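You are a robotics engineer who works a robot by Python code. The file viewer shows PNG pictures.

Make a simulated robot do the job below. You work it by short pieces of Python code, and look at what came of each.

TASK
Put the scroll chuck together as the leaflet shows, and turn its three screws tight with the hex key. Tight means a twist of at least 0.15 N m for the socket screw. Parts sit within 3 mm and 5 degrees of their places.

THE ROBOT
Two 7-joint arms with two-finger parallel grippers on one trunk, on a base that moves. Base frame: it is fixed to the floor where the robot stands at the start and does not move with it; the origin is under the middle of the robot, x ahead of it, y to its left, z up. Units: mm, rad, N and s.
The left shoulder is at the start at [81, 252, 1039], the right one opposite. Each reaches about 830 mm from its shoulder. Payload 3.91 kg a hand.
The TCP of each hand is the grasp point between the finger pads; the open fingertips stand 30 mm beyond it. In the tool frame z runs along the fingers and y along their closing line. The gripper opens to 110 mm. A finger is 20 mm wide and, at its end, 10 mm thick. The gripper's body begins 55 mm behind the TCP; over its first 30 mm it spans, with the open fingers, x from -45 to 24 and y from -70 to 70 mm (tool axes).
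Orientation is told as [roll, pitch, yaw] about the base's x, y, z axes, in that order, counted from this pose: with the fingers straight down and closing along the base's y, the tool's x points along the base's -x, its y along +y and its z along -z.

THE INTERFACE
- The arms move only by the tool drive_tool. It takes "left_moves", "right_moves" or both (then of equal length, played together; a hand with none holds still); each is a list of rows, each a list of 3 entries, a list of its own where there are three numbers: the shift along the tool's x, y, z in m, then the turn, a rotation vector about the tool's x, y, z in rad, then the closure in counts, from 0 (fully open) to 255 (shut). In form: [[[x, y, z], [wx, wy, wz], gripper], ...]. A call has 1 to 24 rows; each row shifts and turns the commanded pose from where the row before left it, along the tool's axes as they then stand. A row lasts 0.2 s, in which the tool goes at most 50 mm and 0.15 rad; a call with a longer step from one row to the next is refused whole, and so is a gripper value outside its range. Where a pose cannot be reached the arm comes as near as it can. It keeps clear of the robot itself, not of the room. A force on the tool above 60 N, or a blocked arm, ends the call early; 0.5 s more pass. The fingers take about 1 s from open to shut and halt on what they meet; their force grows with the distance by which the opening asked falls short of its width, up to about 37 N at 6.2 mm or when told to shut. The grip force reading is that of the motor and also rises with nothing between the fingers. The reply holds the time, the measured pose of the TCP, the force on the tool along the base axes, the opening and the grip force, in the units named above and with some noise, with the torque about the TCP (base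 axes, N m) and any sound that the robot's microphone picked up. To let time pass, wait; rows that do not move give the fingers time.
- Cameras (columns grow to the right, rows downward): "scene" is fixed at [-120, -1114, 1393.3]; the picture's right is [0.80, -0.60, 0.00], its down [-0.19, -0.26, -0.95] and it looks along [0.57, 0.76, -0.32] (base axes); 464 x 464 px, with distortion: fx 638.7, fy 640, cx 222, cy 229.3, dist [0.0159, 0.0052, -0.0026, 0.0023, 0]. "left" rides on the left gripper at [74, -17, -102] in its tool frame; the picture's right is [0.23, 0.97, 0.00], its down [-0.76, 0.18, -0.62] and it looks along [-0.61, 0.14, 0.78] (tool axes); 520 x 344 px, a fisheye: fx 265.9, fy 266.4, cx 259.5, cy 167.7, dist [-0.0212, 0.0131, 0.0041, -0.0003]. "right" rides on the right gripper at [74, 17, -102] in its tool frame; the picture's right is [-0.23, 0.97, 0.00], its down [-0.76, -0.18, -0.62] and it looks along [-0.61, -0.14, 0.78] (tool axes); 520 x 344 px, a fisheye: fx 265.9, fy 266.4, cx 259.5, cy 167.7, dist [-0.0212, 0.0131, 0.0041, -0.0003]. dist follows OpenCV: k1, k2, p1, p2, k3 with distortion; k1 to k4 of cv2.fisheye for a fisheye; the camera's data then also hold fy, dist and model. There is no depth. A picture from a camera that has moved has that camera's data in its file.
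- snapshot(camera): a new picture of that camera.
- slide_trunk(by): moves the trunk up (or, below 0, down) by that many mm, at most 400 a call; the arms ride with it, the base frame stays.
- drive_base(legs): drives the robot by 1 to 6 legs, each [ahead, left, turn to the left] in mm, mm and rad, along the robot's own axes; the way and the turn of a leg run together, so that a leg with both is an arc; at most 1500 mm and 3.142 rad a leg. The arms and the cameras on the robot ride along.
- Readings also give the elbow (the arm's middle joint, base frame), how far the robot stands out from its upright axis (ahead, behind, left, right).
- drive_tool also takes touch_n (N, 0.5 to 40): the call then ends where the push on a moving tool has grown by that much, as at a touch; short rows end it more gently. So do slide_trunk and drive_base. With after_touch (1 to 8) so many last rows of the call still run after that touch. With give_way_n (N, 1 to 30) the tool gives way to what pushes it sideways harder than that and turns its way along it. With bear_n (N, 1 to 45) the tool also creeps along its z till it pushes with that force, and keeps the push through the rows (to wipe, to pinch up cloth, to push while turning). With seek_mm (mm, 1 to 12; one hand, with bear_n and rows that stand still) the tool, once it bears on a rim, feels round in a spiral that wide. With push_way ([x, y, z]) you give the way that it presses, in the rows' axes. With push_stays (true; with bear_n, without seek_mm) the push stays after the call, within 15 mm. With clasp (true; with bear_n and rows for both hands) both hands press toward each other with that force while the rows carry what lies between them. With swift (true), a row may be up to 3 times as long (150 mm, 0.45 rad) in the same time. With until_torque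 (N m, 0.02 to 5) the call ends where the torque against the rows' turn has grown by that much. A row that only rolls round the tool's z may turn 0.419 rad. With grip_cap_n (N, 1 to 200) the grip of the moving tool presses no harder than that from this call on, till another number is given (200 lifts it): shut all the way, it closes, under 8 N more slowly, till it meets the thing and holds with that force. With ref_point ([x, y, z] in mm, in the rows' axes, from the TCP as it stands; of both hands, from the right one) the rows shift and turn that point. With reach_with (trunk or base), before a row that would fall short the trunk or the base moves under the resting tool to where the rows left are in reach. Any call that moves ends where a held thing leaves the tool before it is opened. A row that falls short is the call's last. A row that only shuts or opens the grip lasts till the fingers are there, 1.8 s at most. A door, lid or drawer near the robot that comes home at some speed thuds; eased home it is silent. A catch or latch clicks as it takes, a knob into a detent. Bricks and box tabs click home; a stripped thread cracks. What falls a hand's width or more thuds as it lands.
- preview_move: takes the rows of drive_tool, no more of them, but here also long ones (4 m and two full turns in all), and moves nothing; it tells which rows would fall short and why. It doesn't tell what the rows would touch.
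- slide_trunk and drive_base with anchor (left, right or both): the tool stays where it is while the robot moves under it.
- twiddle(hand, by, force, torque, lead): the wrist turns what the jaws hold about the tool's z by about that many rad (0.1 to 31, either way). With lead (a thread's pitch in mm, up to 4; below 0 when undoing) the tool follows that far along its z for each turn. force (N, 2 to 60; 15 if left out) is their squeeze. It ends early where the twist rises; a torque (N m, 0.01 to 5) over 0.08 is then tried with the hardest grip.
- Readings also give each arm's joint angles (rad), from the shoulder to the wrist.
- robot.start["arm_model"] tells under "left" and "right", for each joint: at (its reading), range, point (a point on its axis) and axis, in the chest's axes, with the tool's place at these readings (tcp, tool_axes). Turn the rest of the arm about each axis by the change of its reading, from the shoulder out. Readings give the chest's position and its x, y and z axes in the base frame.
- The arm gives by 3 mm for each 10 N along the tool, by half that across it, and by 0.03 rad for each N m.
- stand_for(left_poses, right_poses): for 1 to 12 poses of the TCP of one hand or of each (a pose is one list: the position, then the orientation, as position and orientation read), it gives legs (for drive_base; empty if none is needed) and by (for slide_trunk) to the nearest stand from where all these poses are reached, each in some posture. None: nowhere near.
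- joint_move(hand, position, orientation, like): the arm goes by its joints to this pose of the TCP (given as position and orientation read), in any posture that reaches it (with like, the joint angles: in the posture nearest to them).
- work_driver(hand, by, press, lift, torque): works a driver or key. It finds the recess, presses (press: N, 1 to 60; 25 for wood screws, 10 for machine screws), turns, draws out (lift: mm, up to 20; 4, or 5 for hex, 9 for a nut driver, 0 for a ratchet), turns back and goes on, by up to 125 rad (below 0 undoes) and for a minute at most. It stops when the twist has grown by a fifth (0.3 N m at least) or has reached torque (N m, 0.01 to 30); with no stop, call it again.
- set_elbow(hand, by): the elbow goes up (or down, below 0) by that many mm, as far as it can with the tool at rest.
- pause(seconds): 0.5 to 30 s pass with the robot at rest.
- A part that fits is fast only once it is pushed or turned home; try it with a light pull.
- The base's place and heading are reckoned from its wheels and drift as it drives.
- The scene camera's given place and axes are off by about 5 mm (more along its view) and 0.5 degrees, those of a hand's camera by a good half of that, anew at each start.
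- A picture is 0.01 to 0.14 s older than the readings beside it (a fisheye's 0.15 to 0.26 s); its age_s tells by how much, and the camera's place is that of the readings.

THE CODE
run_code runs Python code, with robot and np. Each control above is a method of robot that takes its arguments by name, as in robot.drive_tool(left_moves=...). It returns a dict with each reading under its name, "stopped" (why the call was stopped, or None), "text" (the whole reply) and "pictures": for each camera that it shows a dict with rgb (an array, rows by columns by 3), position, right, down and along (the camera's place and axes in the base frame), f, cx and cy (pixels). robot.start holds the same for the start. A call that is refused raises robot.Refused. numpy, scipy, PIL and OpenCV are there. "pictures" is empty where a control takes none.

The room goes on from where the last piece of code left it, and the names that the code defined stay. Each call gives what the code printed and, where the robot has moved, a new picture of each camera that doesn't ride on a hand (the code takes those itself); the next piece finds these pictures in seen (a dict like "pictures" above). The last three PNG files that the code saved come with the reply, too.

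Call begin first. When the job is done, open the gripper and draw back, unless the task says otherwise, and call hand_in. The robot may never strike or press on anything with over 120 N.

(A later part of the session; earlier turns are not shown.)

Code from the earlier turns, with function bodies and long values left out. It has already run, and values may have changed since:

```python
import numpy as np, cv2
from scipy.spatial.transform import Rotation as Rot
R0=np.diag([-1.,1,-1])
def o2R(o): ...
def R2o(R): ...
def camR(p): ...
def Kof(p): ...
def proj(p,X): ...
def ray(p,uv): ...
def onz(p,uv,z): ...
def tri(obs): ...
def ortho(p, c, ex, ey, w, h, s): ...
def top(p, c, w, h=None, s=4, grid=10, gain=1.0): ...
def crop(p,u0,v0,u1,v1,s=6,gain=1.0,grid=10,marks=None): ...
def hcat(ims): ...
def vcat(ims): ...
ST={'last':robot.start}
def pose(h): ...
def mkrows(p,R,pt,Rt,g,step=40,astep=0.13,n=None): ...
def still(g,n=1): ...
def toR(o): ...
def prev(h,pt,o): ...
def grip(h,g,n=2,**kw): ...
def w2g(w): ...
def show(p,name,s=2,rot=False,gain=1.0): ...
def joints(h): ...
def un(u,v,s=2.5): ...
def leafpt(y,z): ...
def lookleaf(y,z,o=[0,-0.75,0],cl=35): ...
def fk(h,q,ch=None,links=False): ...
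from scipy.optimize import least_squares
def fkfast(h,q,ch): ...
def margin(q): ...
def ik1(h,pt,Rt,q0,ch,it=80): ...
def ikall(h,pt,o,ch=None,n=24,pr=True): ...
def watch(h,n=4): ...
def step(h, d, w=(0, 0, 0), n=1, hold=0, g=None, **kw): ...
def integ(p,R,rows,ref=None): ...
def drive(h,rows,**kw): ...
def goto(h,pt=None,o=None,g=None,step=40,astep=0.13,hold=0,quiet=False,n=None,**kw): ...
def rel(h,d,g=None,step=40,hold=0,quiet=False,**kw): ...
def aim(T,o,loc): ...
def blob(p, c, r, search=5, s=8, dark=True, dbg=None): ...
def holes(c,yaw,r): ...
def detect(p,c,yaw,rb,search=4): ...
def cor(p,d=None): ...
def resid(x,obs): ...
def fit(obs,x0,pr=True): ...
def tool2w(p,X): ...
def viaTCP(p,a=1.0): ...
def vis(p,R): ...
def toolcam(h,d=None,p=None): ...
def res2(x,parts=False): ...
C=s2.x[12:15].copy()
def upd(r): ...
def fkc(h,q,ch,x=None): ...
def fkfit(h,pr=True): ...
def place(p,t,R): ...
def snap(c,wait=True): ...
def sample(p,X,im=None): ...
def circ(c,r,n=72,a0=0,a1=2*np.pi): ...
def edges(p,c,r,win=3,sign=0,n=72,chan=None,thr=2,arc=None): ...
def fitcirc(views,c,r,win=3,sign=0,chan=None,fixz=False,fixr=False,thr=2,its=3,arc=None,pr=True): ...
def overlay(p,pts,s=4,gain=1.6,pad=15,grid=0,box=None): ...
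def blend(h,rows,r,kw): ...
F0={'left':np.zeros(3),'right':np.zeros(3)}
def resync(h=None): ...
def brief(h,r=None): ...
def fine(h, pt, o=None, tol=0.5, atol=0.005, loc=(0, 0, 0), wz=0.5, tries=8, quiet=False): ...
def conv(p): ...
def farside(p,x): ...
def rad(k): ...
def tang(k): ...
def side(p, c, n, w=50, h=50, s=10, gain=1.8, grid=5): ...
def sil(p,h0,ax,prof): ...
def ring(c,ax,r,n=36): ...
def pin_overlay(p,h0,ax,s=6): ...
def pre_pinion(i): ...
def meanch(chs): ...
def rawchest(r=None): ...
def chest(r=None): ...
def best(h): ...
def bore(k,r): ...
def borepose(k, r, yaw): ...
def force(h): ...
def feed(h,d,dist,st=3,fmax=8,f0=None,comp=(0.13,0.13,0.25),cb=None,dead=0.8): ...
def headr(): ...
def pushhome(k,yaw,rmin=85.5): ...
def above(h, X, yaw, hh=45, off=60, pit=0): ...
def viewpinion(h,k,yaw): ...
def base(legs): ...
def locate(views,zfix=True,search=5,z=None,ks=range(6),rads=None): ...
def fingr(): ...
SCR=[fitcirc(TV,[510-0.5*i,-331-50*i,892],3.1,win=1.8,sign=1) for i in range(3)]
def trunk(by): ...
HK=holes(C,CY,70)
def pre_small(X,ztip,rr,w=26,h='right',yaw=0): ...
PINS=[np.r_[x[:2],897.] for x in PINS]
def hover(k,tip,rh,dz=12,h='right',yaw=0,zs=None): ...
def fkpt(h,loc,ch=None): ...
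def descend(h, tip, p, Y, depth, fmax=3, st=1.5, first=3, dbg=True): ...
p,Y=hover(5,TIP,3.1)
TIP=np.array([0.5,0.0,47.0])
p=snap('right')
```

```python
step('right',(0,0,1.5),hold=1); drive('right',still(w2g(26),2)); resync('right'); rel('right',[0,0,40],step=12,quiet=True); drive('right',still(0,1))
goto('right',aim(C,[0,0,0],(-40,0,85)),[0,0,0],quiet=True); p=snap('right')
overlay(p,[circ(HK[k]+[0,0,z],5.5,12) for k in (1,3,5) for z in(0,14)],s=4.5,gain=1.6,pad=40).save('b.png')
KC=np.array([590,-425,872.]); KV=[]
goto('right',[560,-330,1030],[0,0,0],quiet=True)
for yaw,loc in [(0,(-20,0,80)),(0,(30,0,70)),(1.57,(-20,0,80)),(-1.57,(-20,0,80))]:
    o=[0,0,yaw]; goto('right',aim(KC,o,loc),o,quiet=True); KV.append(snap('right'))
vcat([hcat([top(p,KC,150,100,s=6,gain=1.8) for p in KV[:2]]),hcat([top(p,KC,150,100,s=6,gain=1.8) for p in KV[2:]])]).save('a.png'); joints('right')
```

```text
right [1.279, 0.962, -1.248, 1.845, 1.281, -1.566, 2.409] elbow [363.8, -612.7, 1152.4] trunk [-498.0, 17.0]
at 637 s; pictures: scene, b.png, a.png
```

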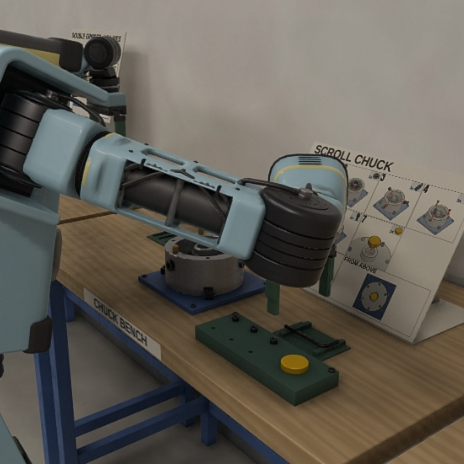

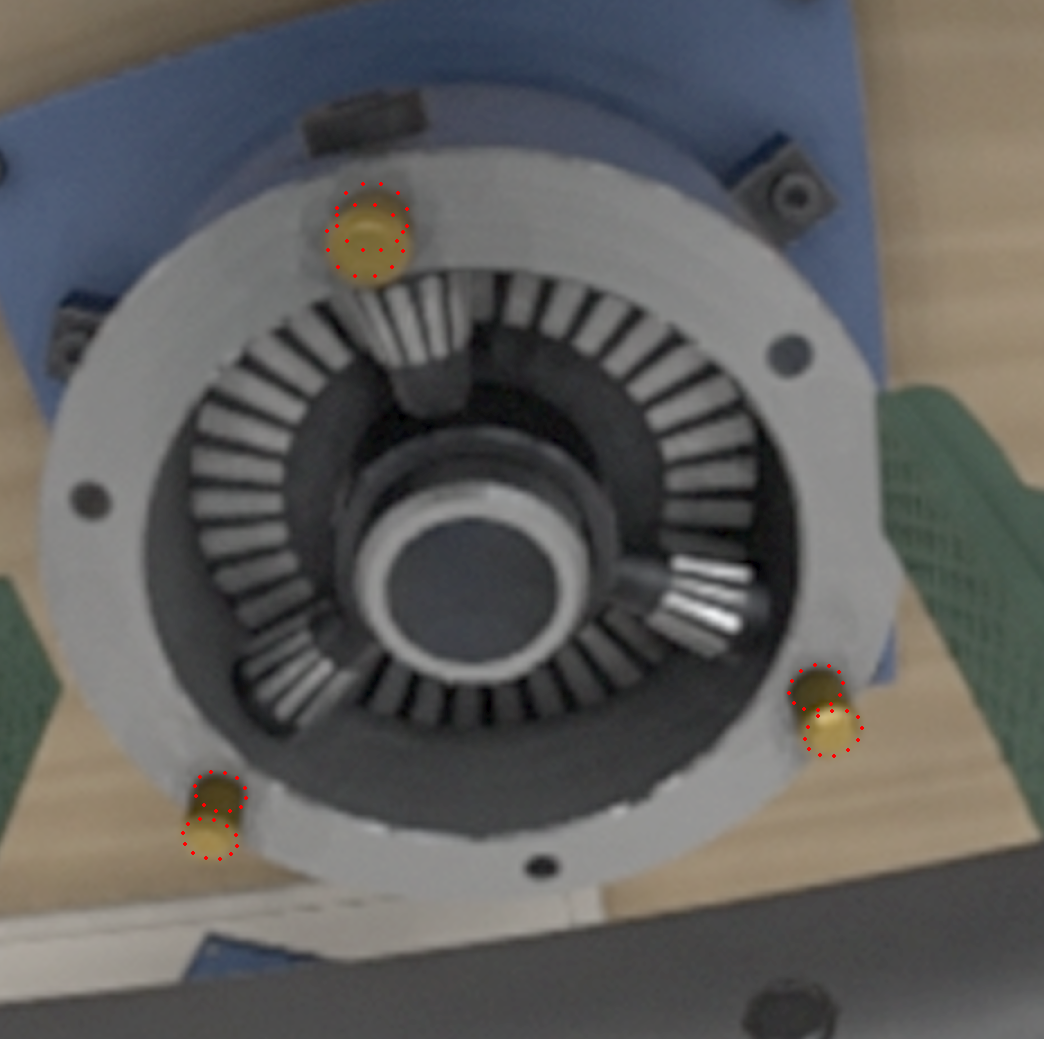

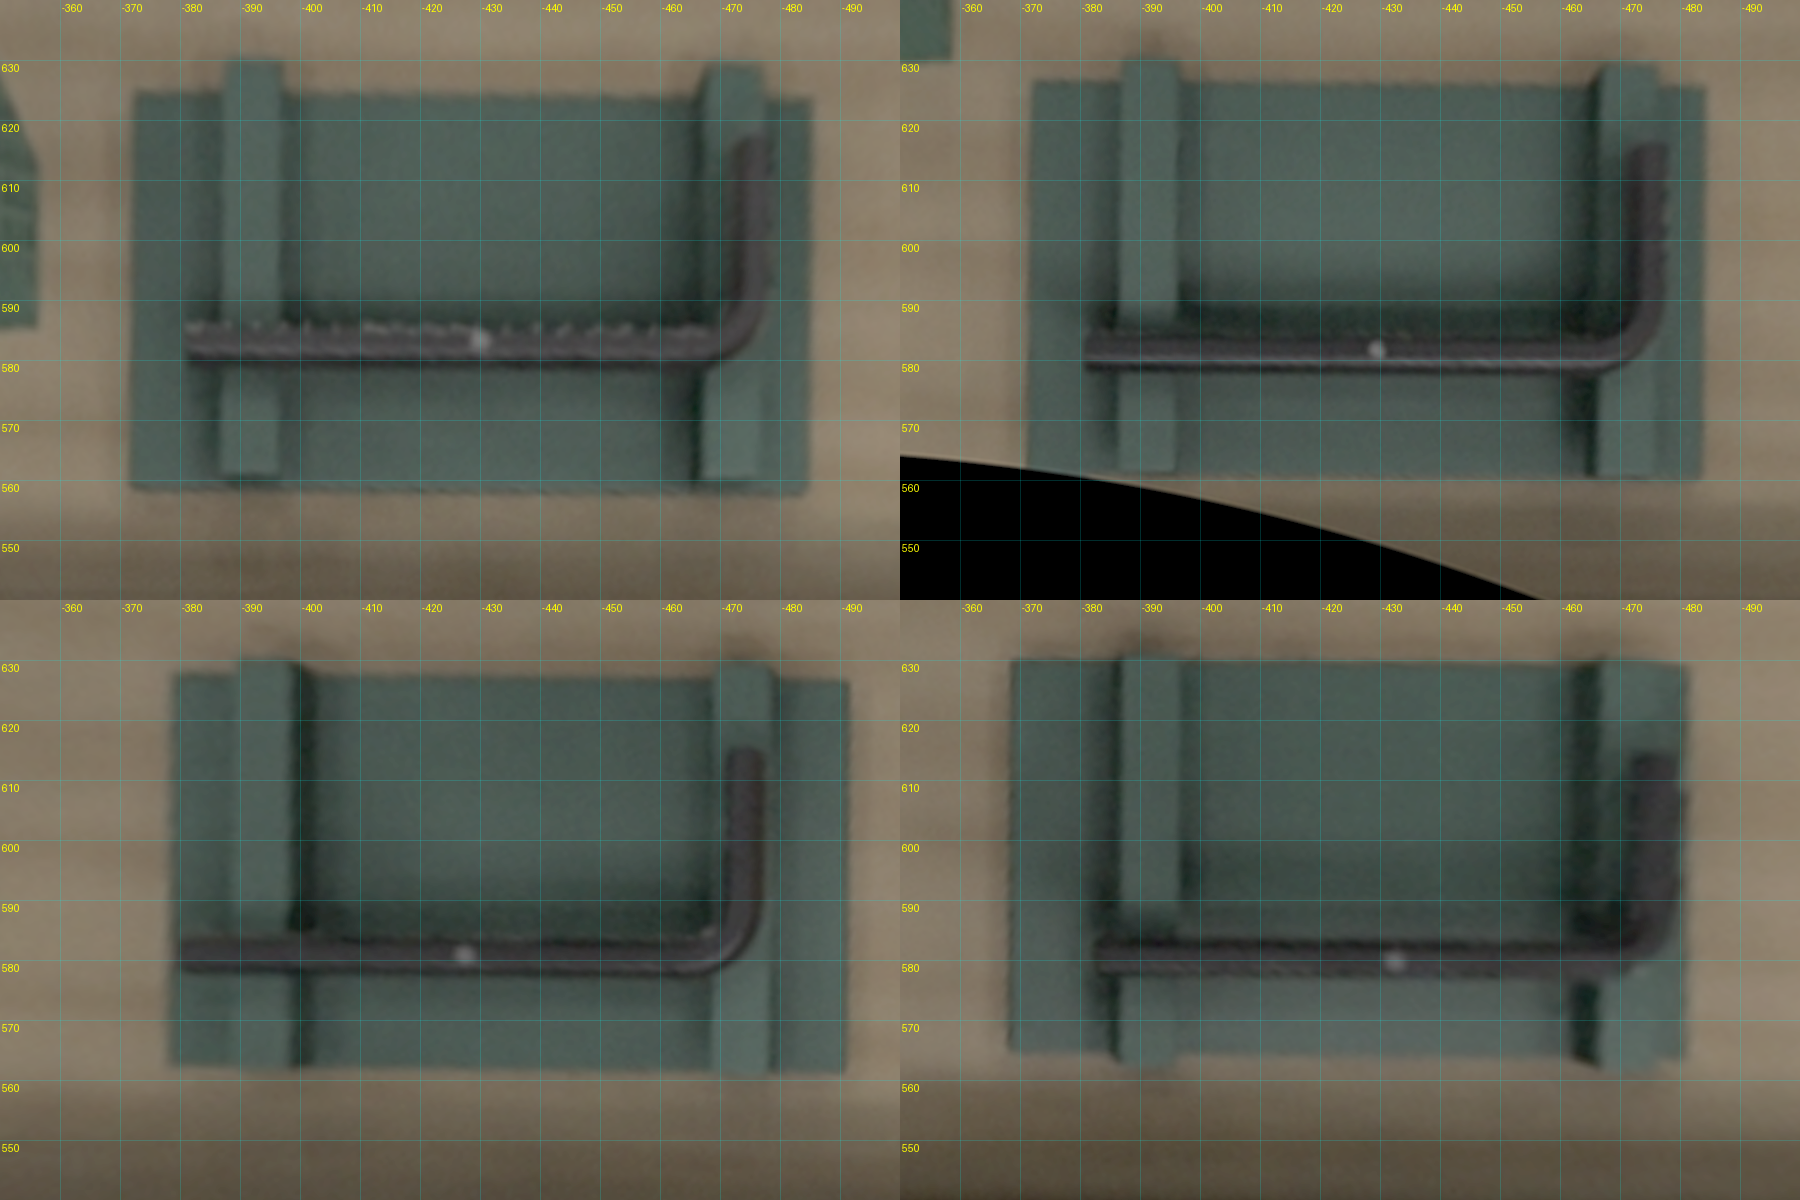

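```python
goto('right',[520,-480,1100],[0,0,0],quiet=True)
goto('left',[600,180,1110],[0,0,0],quiet=True)
trunk(-70); base([[60,0,0]]); brief('left'); brief('right')
CV0=np.array([856,178,868.]); prev('left',CV0+[0,0,35],[0,0,0]); prev('left',CV0+[0,0,130],[0,0,0])
print(ST['last']['stands out'])
```

```text
[-428.0, 87.0] None
[213.2, -102.5, -0.003] None
left t 645.5 pos [ 659.4  179.5 1041. ] ori [-0.004 -0.002  0.002] F [0.05, -0.04, 0.1] T [-0.02, -0.01, 0.02] w 109.9 gf 0.2 stop None
right t 645.5 pos [ 578.  -478.9 1031.7] ori [ 0.002 -0.     0.001] F [-0.27, -0.28, 0.25] T [-0.04, 0.03, 0.0] w 110.1 gf 0.2 stop None
every row is in reach
every row is in reach
[496.0, 280.0, 581.0, 645.0]
at 646 s; pictures: scene
```

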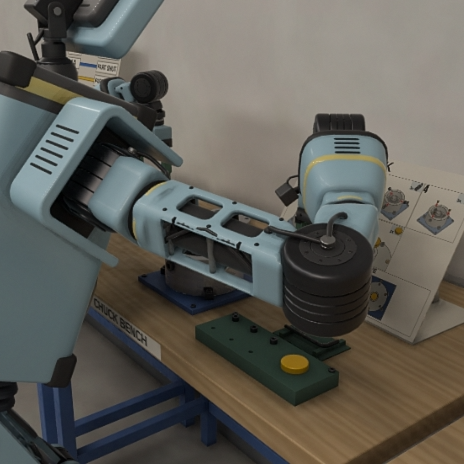

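```python
CVV=[]
for yaw,loc in [(0,(-35,0,90)),(-0.9,(-30,0,90)),(0.9,(-30,0,90)),(0,(0,0,100))]:
    o=[0,0,yaw]; goto('left',aim(CV0,o,loc),o,quiet=True); CVV.append(snap('left'))
vcat([hcat([top(p,CV0,190,s=3.6,gain=1.2) for p in CVV[:2]]),hcat([top(p,CV0,190,s=3.6,gain=1.2) for p in CVV[2:]])]).save('a.png'); joints('left')
```

```text
left [1.792, 0.513, -1.203, 1.023, 1.283, -1.714, 0.461] elbow [567.4, 286.8, 1121.3] trunk [-429.0, 85.0]
at 656 s; pictures: scene, a.png
```

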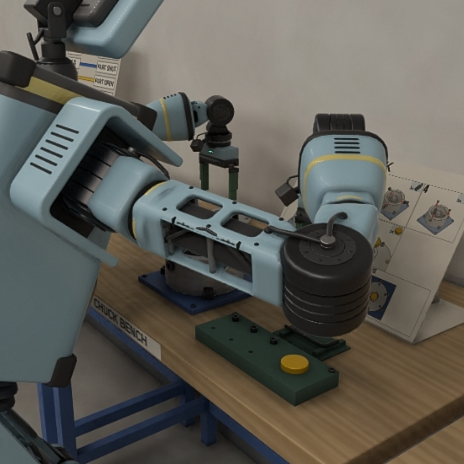

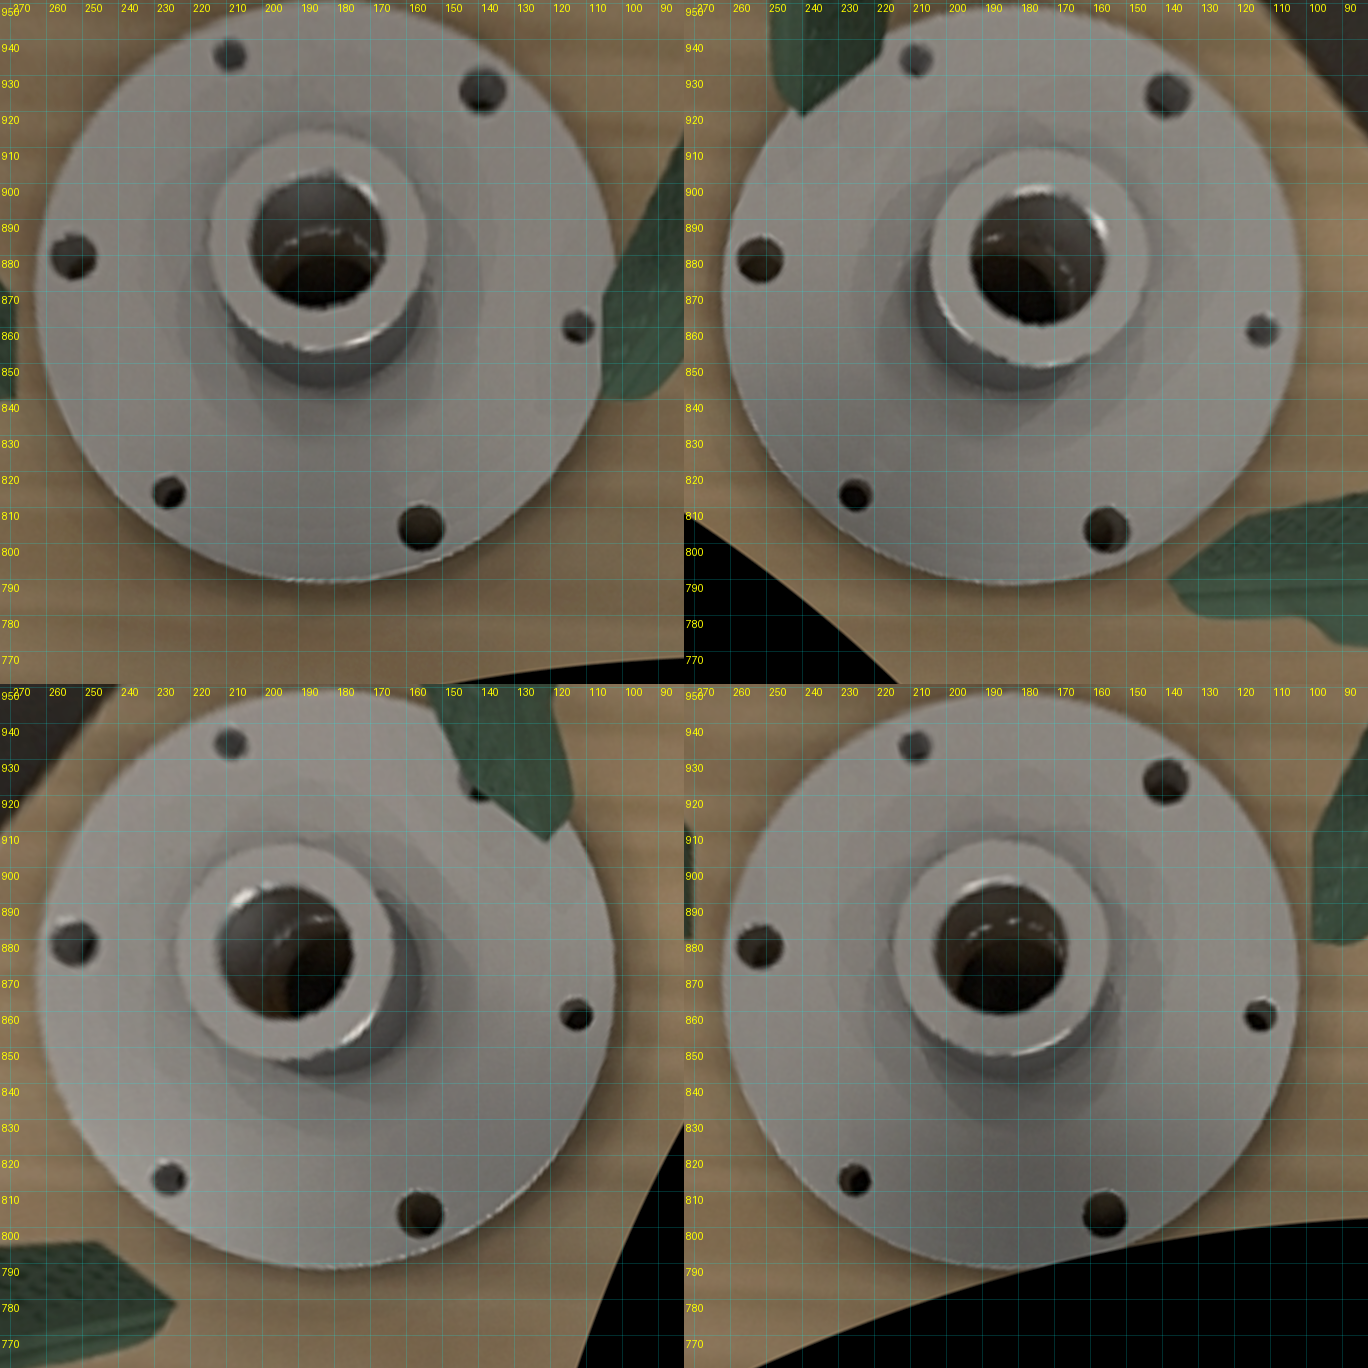

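```python
def detect2(p,c,yaw,search=4,rr=(4.5,6.5),thr=0.8):
    out=[]
    for k,X in enumerate(holes(c,yaw,70)):
        uv=proj(p,X)[0]
        if not(10<uv[0]<510 and 9<uv[1]<336): continue
        Y,sc=blob(p,X,rr[k%2],search)
        if sc>thr: out.append((k,proj(p,Y)[0],sc))
    return out
def fitcover(views,c,yaw,zfix=False,search=4,thr=0.8,ks=range(6)):
    O=[(p,[d for d in detect2(p,c,yaw,search,thr=thr) if d[0] in ks]) for p in views]
    def f(x):
        H=holes(x[:3],x[3],70); return np.r_[np.concatenate([proj(p,H[k])[0]-uv for p,o in O for k,uv,s in o]),(x[2]-c[2])*(10 if zfix else 0.01)]
    s=least_squares(f,np.r_[c,yaw],loss='soft_l1'); print('cover',s.x[:3],'yaw %.4f'%s.x[3],'k',[[d[0] for d in o] for p,o in O],'rms %.2f'%s.fun.std()); return s.x
xc=fitcover(CVV,[869,182,868.5],0.384)
hub=fitcirc(CVV,np.r_[xc[:2],888],17,sign=1)
o=[0,0,xc[3]]; T=xc[:3]+[0,0,33.5]
goto('left',T+[0,0,40],o,g=w2g(76),quiet=True); fine('left',T+[0,0,25],o)
goto('left',T,o,step=8,touch_n=5,quiet=True); fine('left',T,o); brief('left')
p=snap('left'); x2=fitcover([p],xc[:3],xc[3],zfix=True)
overlay(p,[holes(xc[:3],xc[3],70),circ(xc[:3],80),circ(hub[:3],27)],s=3.5,gain=1.2).save('a.png')
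```

```text
cover [868.53 182.42 868.95] yaw 0.3845 k [[0, 1, 2, 3, 4, 5], [0, 1, 2, 3, 4, 5], [0, 1, 2, 3, 4], [0, 1, 2, 3, 4, 5]] rms 0.35
circle [868.72 182.54 888.03  16.64] n [72, 72, 72, 72] mad 0.30
fine 3 err [-0.1  -0.26 -0.37] ang [-0.03 -2.81 -4.21]
fine 3 err [-0.13 -0.36 -0.56] ang [-0.59 -1.93 -1.49]
left t 662.3 pos [868.7 182.8 903. ] ori [0.001 0.002 0.386] F [0.1, -0.7, 0.7] T [0.0, 0.02, -0.01] w 75.9 gf 0.1 stop None
cover [868.31 183.01 868.96] yaw 0.3865 k [[2, 4]] rms 0.38
at 663 s; pictures: scene, a.png
```

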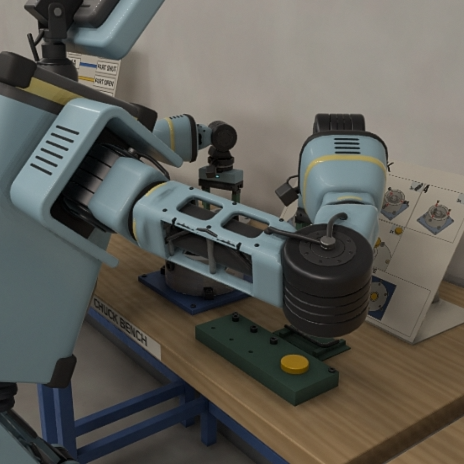

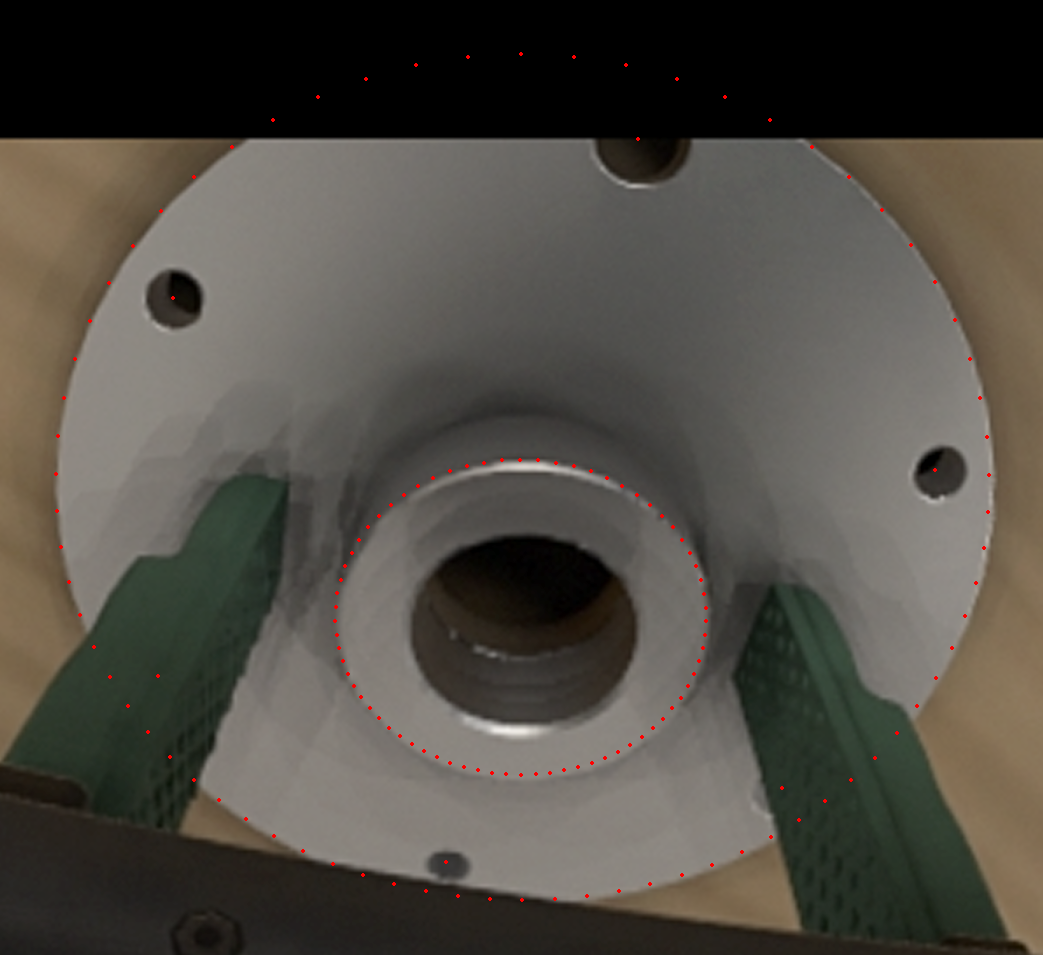

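```python
rel('left',[0,0,120],quiet=True,step=30); drive('left',still(0,1))
vs=[]
for yaw,loc in ((0,(-30,0,85)),(0,(-10,0,100)),(-0.9,(-30,0,85)),(0.9,(-30,0,85))):
    o=[0,0,yaw]; goto('left',aim(C,o,loc),o,quiet=True); vs.append(snap('left')); locate(vs[-1:],ks=(0,2,4),search=6)
x=locate(vs,zfix=False,ks=(0,2,4),search=6); joints('left')
xx=locate(vs,ks=(0,2,4),search=6); C[:2]=xx[:2]; CY=xx[2]; HK=holes(C,CY,70)
for k in (1,3,5):
    c=fitcirc(vs,HK[k]+[0,0,12],6,win=2.5,sign=-1,chan=[1,0,-1],pr=False); print(k,c,c[:3]-HK[k])
```

```text
located [ 588.1  -130.28  947.55] yaw -0.0093 n [3] rms 0.16
located [ 587.56 -129.98  947.55] yaw -0.0090 n [3] rms 0.21
located [ 587.92 -129.97  947.55] yaw -0.0091 n [3] rms 0.12
located [ 588.19 -130.57  947.55] yaw -0.0107 n [3] rms 0.11
located [ 588.16 -130.17  946.91] yaw -0.0095 n [3, 3, 3, 3] rms 0.24
left [1.993, 0.096, -1.429, 1.866, 1.623, -1.703, 2.674] elbow [603.6, 150.3, 1178.6] trunk [-429.0, 85.0]
located [ 587.97 -130.2   947.54] yaw -0.0094 n [3, 3, 3, 3] rms 0.31
1 [623.75 -69.82 959.32   5.58] [ 0.22  0.09 11.76]
3 [ 518.51 -129.38  959.57    5.97] [ 0.54  0.16 12.01]
5 [ 622.98 -191.59  958.84    5.67] [ 0.59 -0.44 11.28]
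at 675 s; pictures: scene
```

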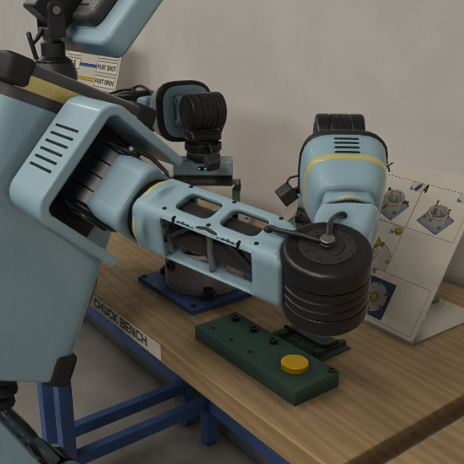

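```python
o=[0,0,xc[3]]; T=xc[:3]+[0,0.3,33.5]
goto('left',[700,60,1040],[0,0,0.4],quiet=True)
goto('left',T+[0,0,70],o,g=w2g(76),quiet=True); p=snap('left'); x2=fitcover([p],xc[:3],xc[3],zfix=True)
assert np.linalg.norm(x2[:2]-xc[:2])<1.5
fine('left',T+[0,0,25],o)
goto('left',T,o,step=8,touch_n=5,quiet=True); fine('left',T,o,atol=0.003)
grip('left',255,n=2); p=snap('left'); t,R=p['tcp']; x2=fitcover([p],xc[:3],xc[3],zfix=True,thr=0.7); CG=p
CIN=R.T@(x2[:3]-t); RIN=R.T@Rot.from_euler('z',x2[3]).as_matrix(); print('cover top centre in tool',CIN,Rot.from_matrix(RIN@R0.T).as_rotvec()*1000)
rel('left',[0,0,12],step=4,hold=3); rel('left',[0,0,110],step=25,hold=3); F0['left']=force('left')
p=snap('left'); t,R=p['tcp']; RC=R@RIN; c=t+R@CIN
HC=np.array([c+RC@[70*np.cos(k*np.pi/3),70*np.sin(k*np.pi/3),0] for k in range(6)])
overlay(p,[HC,ring(c,RC[:,2],80,72),ring(c+RC[:,2]*19.1,RC[:,2],27)],s=3.5,gain=1.2).save('a.png')
```

```text
cover [868.68 182.93 868.96] yaw 0.3846 k [[0, 1, 2, 4]] rms 0.35
fine 7 err [ 1.38 -0.06 -0.73] ang [-1.85  2.19 -1.22]
fine 2 err [ 0.11 -0.1  -0.07] ang [-2.16  2.85 -1.44]
left t 688.7 pos [868.4 182.7 902.5] ori [ 0.    -0.003  0.384] F [-0.14, -0.16, -0.04] T [0.02, 0.0, -0.02] w 53.7 gf 36.8 stop None
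cover [868.43 182.81 868.96] yaw 0.3845 k [[0, 2, 4]] rms 0.25
cover top centre in tool [-0.07  0.17 33.47] [ 0.49  2.51 -0.48]
left t 691.3 pos [867.6 182.8 914.3] ori [ 0.001 -0.001  0.385] F [0.01, -0.21, -16.43] T [-0.03, -0.02, 0.0] w 53.7 gf 37.0 stop None
left t 693.0 pos [ 867.4  183.5 1024. ] ori [0.    0.001 0.384] F [-0.25, 0.03, -16.19] T [0.02, -0.01, 0.05] w 53.7 gf 36.9 stop None
at 694 s; pictures: scene, a.png
```

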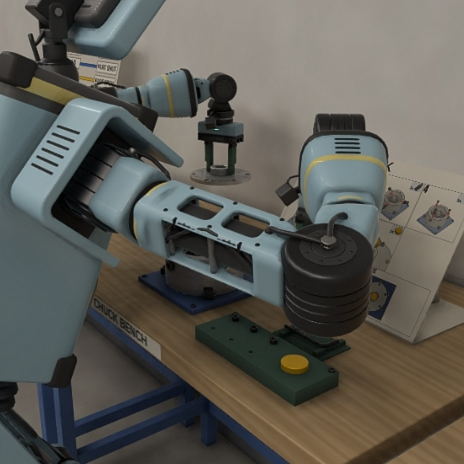

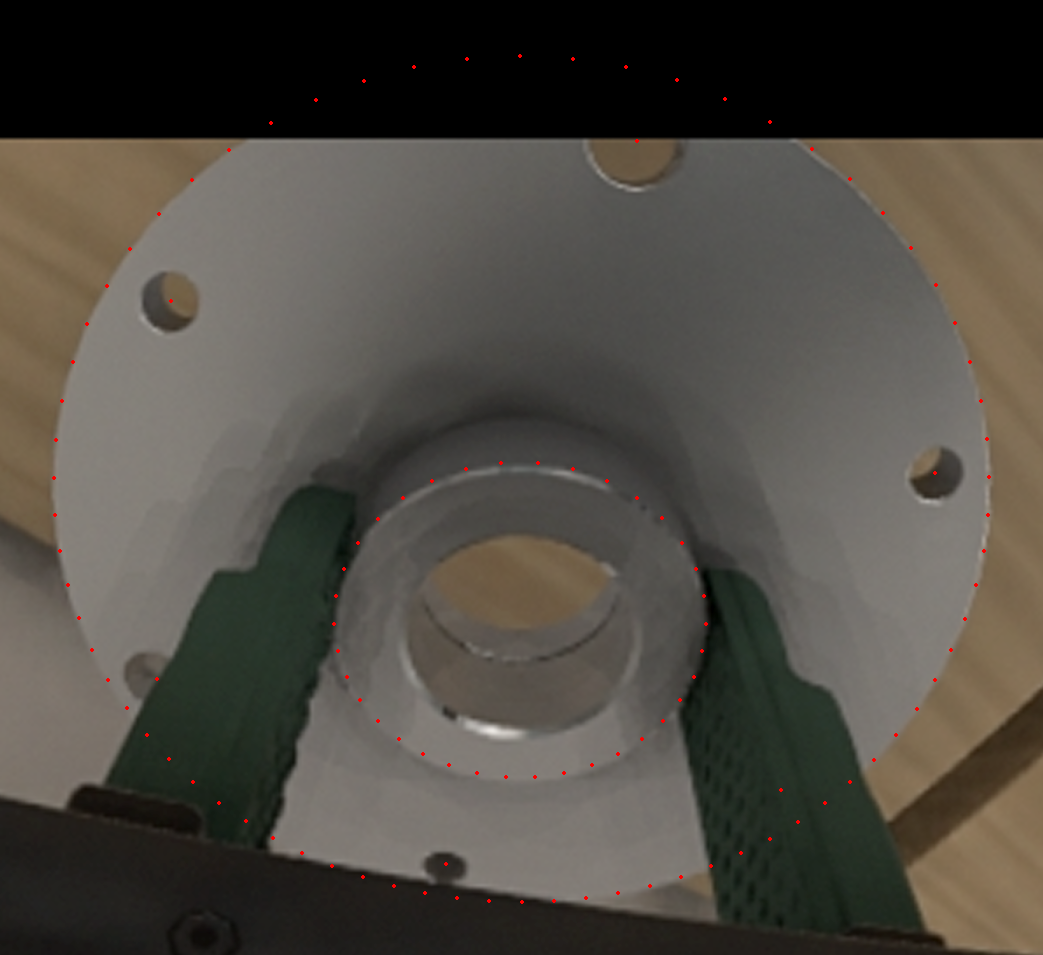

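```python
RT=Rot.from_euler('z',CY).as_matrix()@RIN.T
goto('left',[640,110,1035],[0,0,0.2],step=25,quiet=True)
goto('left',[C[0],C[1],1035],RT,step=25,quiet=True)
fine('left',[C[0],C[1],961.5+9+5],RT,loc=CIN,atol=0.003,tries=12); brief('left')
p=snap('left'); t,R=p['tcp']; print(t+R@CIN)
overlay(p,[circ(HK[k]+[0,0,14],4.5,16) for k in(1,3,5)]+[circ(C,80),circ(C,16.3)],s=3.5,gain=1.3).save('a.png')
# plate bolt as a check
B0=tri([(q,proj(q,blob(q,[499.5,-39.5,874],2.3,4)[0])[0]) for q in vs[:2]+vs[3:]]); print(B0)
print([blob(q,B0[0],2.3,3) for q in vs[:2]+[p]])
```

```text
fine 1 err [-0.06 -0.   -0.29] ang [ 1.61 -2.61  0.69]
left t 700.1 pos [ 588.  -130.3 1009.3] ori [-0.001  0.    -0.011] F [0.2, -0.7, -16.4] T [-0.01, 0.0, -0.01] w 53.7 gf 37.0 stop None
[ 588.06 -129.88  975.56]
(array([498.86, -39.86, 876.15]), [array([ 0.2, -0. ]), array([-0.2,  0.3]), array([ 0.2, -0.2])])
[(array([498.95, -40.06, 876.15]), 0.898260235786438), (array([498.47, -39.79, 876.15]), 0.8637881278991699), (array([498.56, -38.72, 876.15]), 0.8892599940299988)]
at 701 s; pictures: scene, a.png
```

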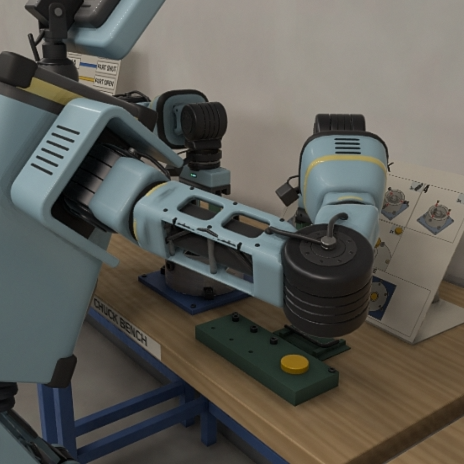

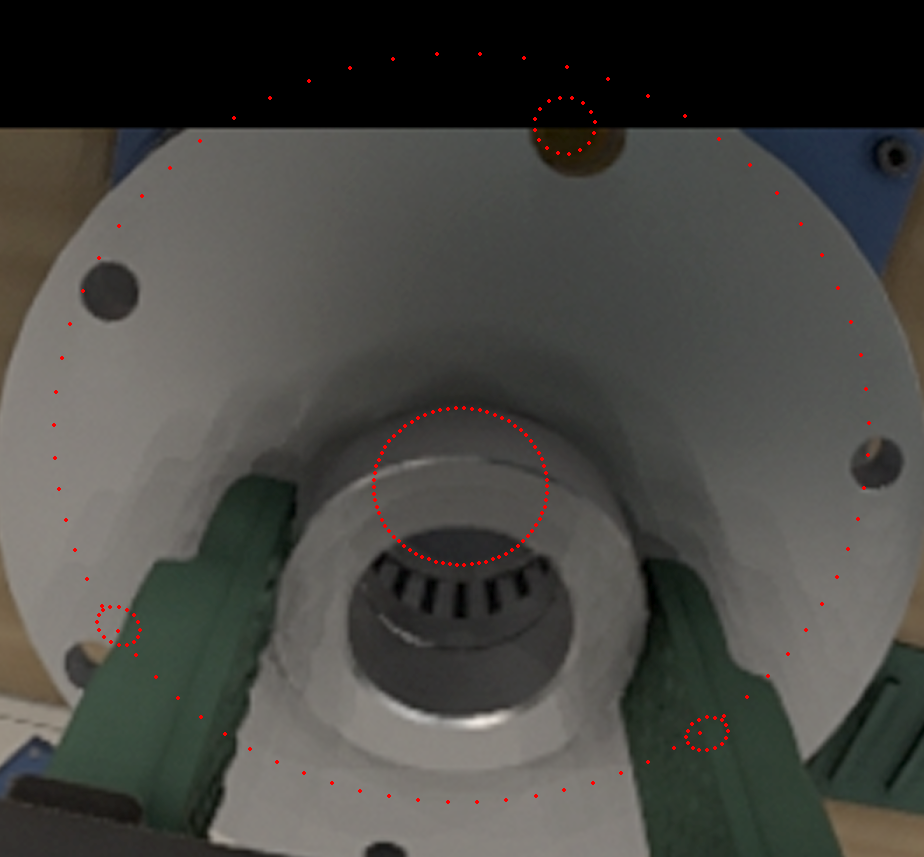

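```python
Yc=np.array([C[0]-0.1,C[1]+1.0,961.5+9])
dz=descend('left',CIN,p,Yc,16,fmax=9,st=1.5); brief('left')
```

```text
dz 4.7 exy [-0.2  0.8] F [ 0. -0. -0.]
   dz 4.7 exy [-0.2  0.8] F [ 0.5 -0.2 -0.3]
   dz 3.4 exy [-0.6 -0.8] F [0.2 0.1 0.2]
   dz 2.1 exy [0.8 0.6] F [ 0.1  0.1 -0.3]
   dz 3.4 exy [-0.6 -0.1] F [-0.   0.  -0.1]
   dz 1.8 exy [ 0.5 -0.7] F [ 0.6 -0.3 -0.9]
   dz 2.1 exy [ 0.3 -0.7] F [ 0.7  0.  -0.4]
   dz 1.1 exy [-1.  -0.3] F [ 0.3  0.3 -0.2]
   dz 1.1 exy [-1.  -0.3] F [ 0.4 -0.5 -0.7]
   dz 1.1 exy [-1.  -0.3] F [ 0.4 -0.3 -0. ]
   dz 1.8 exy [ 0.  -0.6] F [ 0.3 -0.  -0.1]
   dz 1.2 exy [0.7 0.3] F [ 0.5  0.4 -0.6]
   dz 1.2 exy [-0.3  0.4] F [ 0.3  0.2 -0.2]
   dz -0.4 exy [0.6 0.5] F [ 0.5 -0.6 -0.7]
   dz -0.4 exy [0.6 0.5] F [ 0.2 -0.  -0. ]
   dz -0.4 exy [0.6 0.5] F [ 0.2 -0.3 -0.5]
   dz 0.5 exy [-1.  -0.7] F [ 0.3 -0.3  0.1]
   dz 0.5 exy [-0.3  0. ] F [ 0.1  0.1 -0.5]
   dz -1.8 exy [0.4 0.6] F [ 0.1 -0.4 -0.5]
   dz -1.1 exy [-0.8 -1.5] F [ 0.2 -0.4 -0.1]
   dz -1.8 exy [-0.1 -0.5] F [-0.4  0.2 -0.3]
   dz -2.4 exy [-0.5  0.3] F [ 0.   0.2 -0.1]
   dz -5.0 exy [ 0.1 -0.6] F [ 0.2 -0.  -0.4]
   dz -6.3 exy [ 0.7 -0.4] F [ 0.  -0.1 -0.4]
   dz -8.3 exy [ 0.1 -0. ] F [ 0.3 -0.1 -0.5]
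   dz -8.3 exy [ 0.6 -0.1] F [-0.1 -0.  -0.4]
   dz -10.2 exy [ 0.1 -0.3] F [ 0.1  0.5 -0.2]
   dz -11.2 exy [ 0.5 -1.1] F [ 0.8 -0.4 -0.3]
   dz -12.8 exy [ 0.1 -0.2] F [-0.  -0.2 -0.3]
   dz -13.4 exy [-0.1  0.6] F [-0.2  0.2  0.4]
   dz -14.0 exy [0.6 0.5] F [ 1.3 -1.3  5.6]
   dz -13.9 exy [-0.8 -0.1] F [-1.4 -1.5 12.6]
left t 724.1 pos [ 587.9 -130.   990.2] ori [ 0.002 -0.005 -0.011] F [-1.68, -1.45, -3.61] T [-0.07, 0.01, 0.02] w 53.7 gf 36.5 stop None
at 724 s; pictures: scene
```

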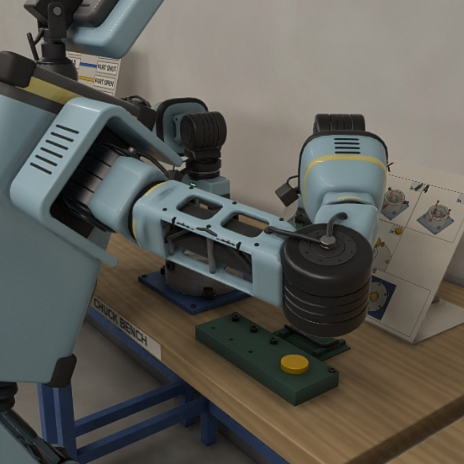

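```python
step('left',(0,0,-0.5),hold=1); drive('left',still(w2g(74),3)); F0['left']=np.zeros(3); resync('left'); brief('left')
rel('left',[0,0,45],step=15,quiet=True); drive('left',still(0,1))
vs2=[]
for yaw,loc in ((0,(-30,0,85)),(-0.9,(-30,0,85)),(0.9,(-30,0,85))):
    o=[0,0,yaw]; goto('left',aim(C+[0,0,9],o,loc),o,quiet=True); vs2.append(snap('left'))
xcov=fitcover(vs2,C+[0,0,9],CY,ks=(0,2,4),thr=0.6)
print([blob(q,B0[0],2.3,3) for q in vs2])
overlay(vs2[0],[circ(C+[0,0,9],80),holes(C+[0,0,9],CY,70)],s=4,gain=1.3,pad=30).save('a.png')
```

```text
left t 726.6 pos [ 586.9 -130.1  989.8] ori [ 0.004 -0.002 -0.013] F [0.09, 0.34, -2.61] T [0.01, 0.01, -0.02] w 74.6 gf 0.0 stop None
cover [ 588.15 -130.    957.14] yaw -0.0119 k [[0, 2, 4], [0, 2, 4], [0, 2, 4]] rms 0.38
[(array([498.82, -39.3 , 876.15]), 0.9032137393951416), (array([503.11, -35.61, 876.15]), 0.0), (array([497.9 , -39.21, 876.15]), 0.7095004320144653)]
at 736 s; pictures: scene, a.png
```

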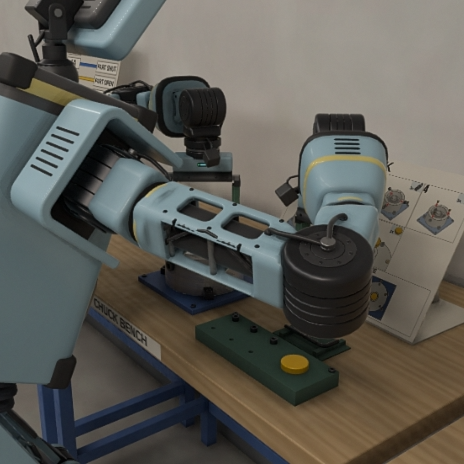

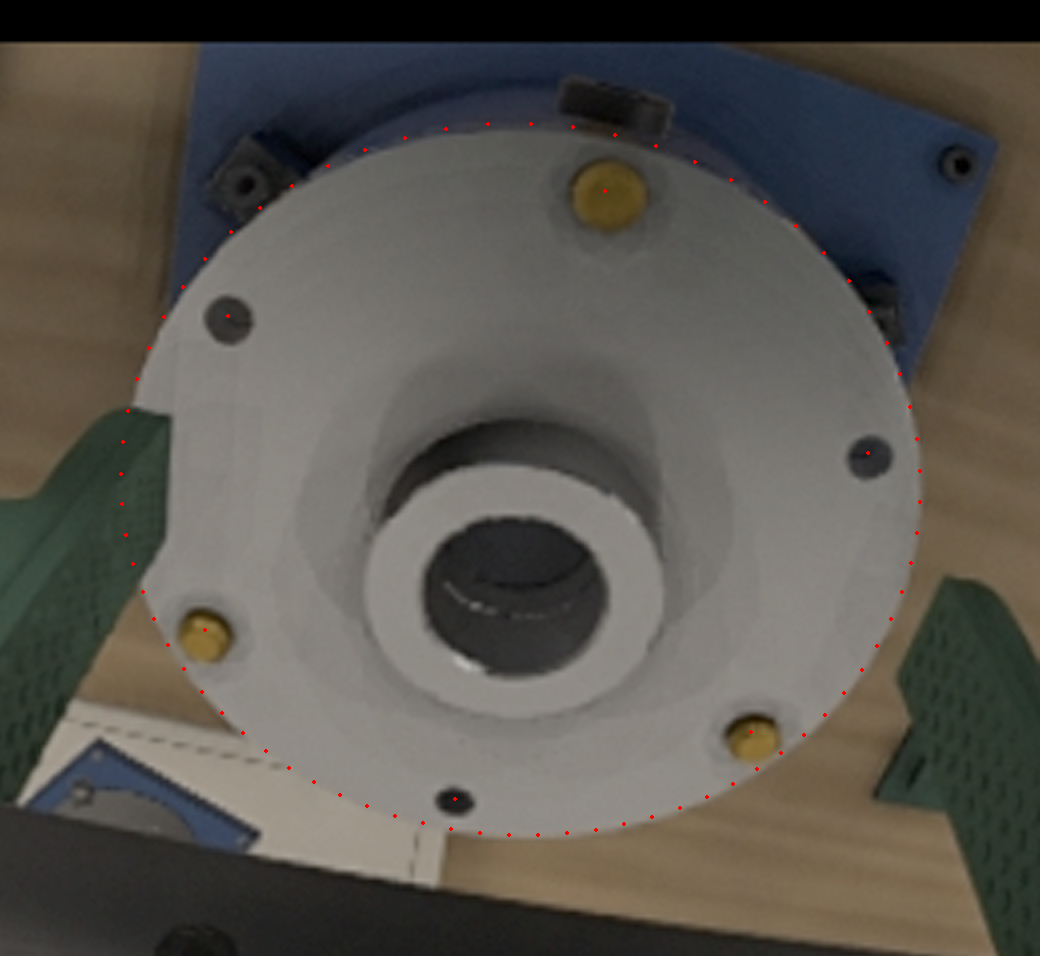

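```python
goto('left',[640,200,1060],[0,0,0],quiet=True)
base([[-60,0,0]]); trunk(68)
goto('right',[540,-330,1070],[0,0,0],quiet=True)
vs2=[]
for yaw,loc in ((0,(-30,0,85)),(0.9,(-30,0,85)),(1.8,(-30,0,85)),(-0.9,(-30,0,85))):
    o=[0,0,yaw]; goto('right',aim(C+[0,0,9.3],o,loc),o,quiet=True); vs2.append(snap('right')); fitcover(vs2[-1:],C+[0,0,9.3],CY,ks=(0,2,4),thr=0.6,zfix=True)
xcov=fitcover(vs2,C+[0,0,9.3],CY,ks=(0,2,4),thr=0.6); joints('right')
```

```text
[154.1, -103.2, -0.003] None
[-499.0, 16.0] None
cover [ 588.6  -129.71  956.86] yaw -0.0118 k [[0, 2, 4]] rms 0.33
cover [ 587.83 -128.63  956.86] yaw -0.0123 k [[0, 2, 4]] rms 0.29
cover [ 587.24 -129.99  956.86] yaw -0.0127 k [[0, 2, 4]] rms 0.22
cover [ 587.21 -129.63  956.86] yaw -0.0093 k [[0, 2, 4]] rms 0.19
cover [ 587.42 -129.48  957.85] yaw -0.0114 k [[0, 2, 4], [0, 2, 4], [0, 2, 4], [0, 2, 4]] rms 0.56
right [1.569, 0.229, -1.381, 1.693, 1.398, -1.738, 2.328] elbow [493.0, -402.2, 1189.4] trunk [-499.0, 16.0]
at 756 s; pictures: scene
```

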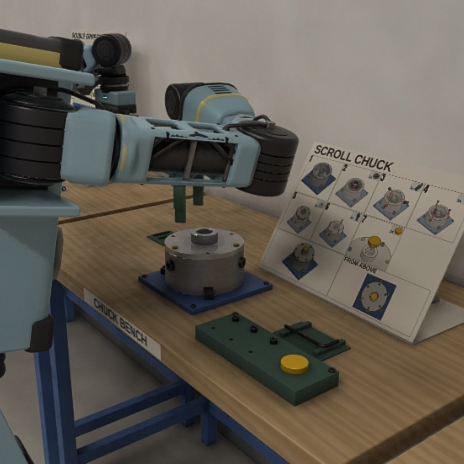

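```python
C[:2]=[587.7,-129.5]; CY=-0.0115; ZC=957.0; HK=holes(np.r_[C[:2],ZC],CY,70); fkfit('right')
SCR=[np.r_[x[:2],892.] for x in SCR]
goto('right',[530,-300,1030],[0,0,0],quiet=True)
p1,p2=pre_small(SCR[0]+[0.3,0.4,0],886.4,6.5)
for p in (p1,p2): fitcirc([p],SCR[0],3.1,win=1.8,sign=1,fixz=True)
```

```text
right 199 [ 0.22  0.29  0.68  1.39  0.24 -0.3   0.58 -0.05 -0.45 -0.13 -0.29  0.36 -0.02  0.2   1.07  0.67] res [0.75 0.76 0.82 1.1  1.31 1.41]
fine 3 err [0.26 0.24 0.7 ] ang [-0.93 -2.18 -1.56]
right t 766.1 pos [ 511.2 -329.6  916. ] ori [0.001 0.002 0.002] F [0.2, 0.3, -0.3] T [-0.01, -0.03, 0.03] w 25.7 gf 0.1 stop None
circle [ 509.46 -329.05  892.      3.01] n [72] mad 0.10
circle [ 510.5  -328.8   892.      3.17] n [72] mad 0.11
at 767 s; pictures: scene, a.png
```

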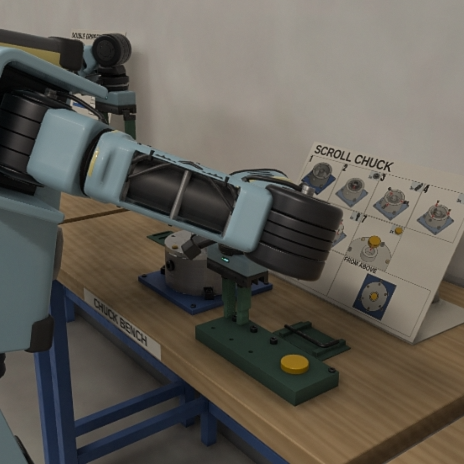

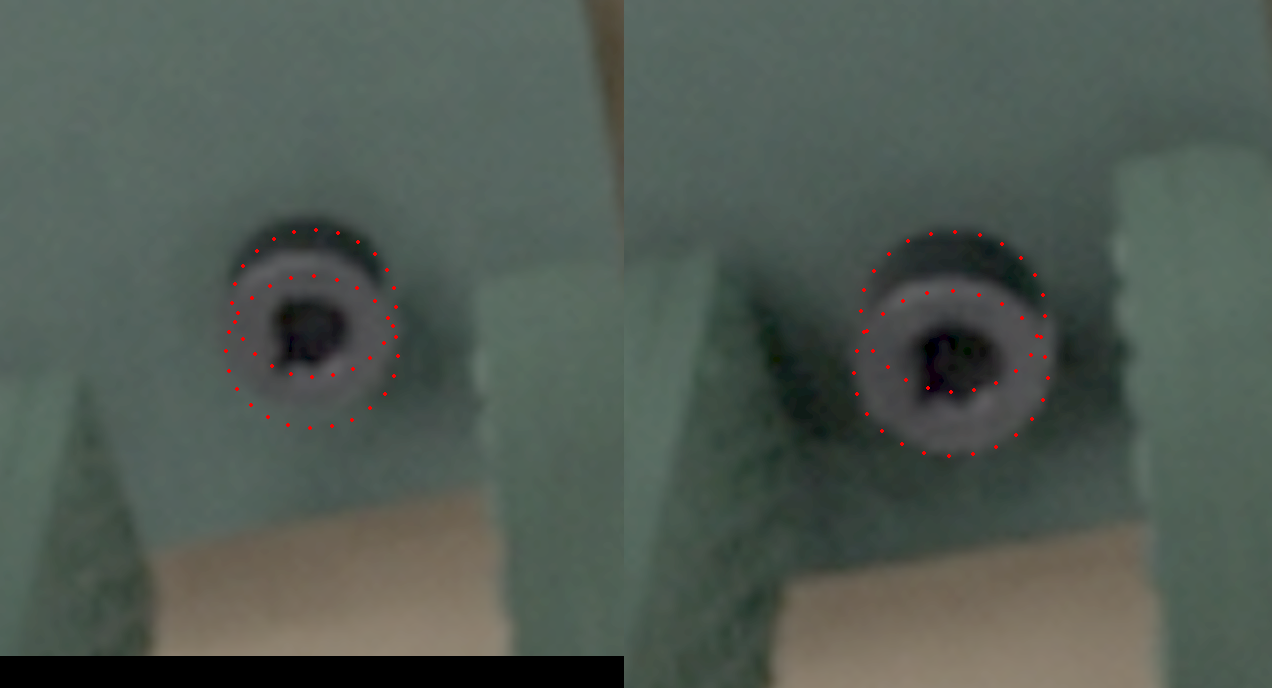

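```python
step('right',(-0.6,0.6,0),hold=1); grip('right',255,n=2); G=snap('right')
feed('right',[0,0,1],28,st=7,fmax=8,f0=np.zeros(3)); rel('right',[0,0,90],step=30,quiet=True)
G2=snap('right')
hcat([crop(p,225,80,285,160,s=10,gain=2,marks=proj(p,tool2w(p,[[0,0,z] for z in (25,31.5,40,45,50,55)]))) for p in (G,G2)]).save('a.png')
```

```text
right t 767.9 pos [ 510.3 -328.9  916.4] ori [0.001 0.002 0.001] F [-0.06, 0.3, 0.19] T [0.02, 0.0, 0.0] w 11.5 gf 37.3 stop None
  7.0 [ 509.9 -329.3  922.8] F [-0.2 -0.1 -0.3] ax 0.3 [-0.02, 0.03, -0.01] 
  14.0 [ 510.  -329.3  929.4] F [-0.1 -0.2 -0.3] ax 0.3 [0.02, 0.0, 0.03] 
  21.0 [ 510.3 -329.2  936.3] F [ 0.2 -0.4  0.2] ax -0.2 [0.01, -0.03, -0.01] 
  28.0 [ 509.5 -329.   942.6] F [-0.3 -0.2 -0.6] ax 0.6 [0.0, 0.02, 0.03]
at 773 s; pictures: scene, a.png
```

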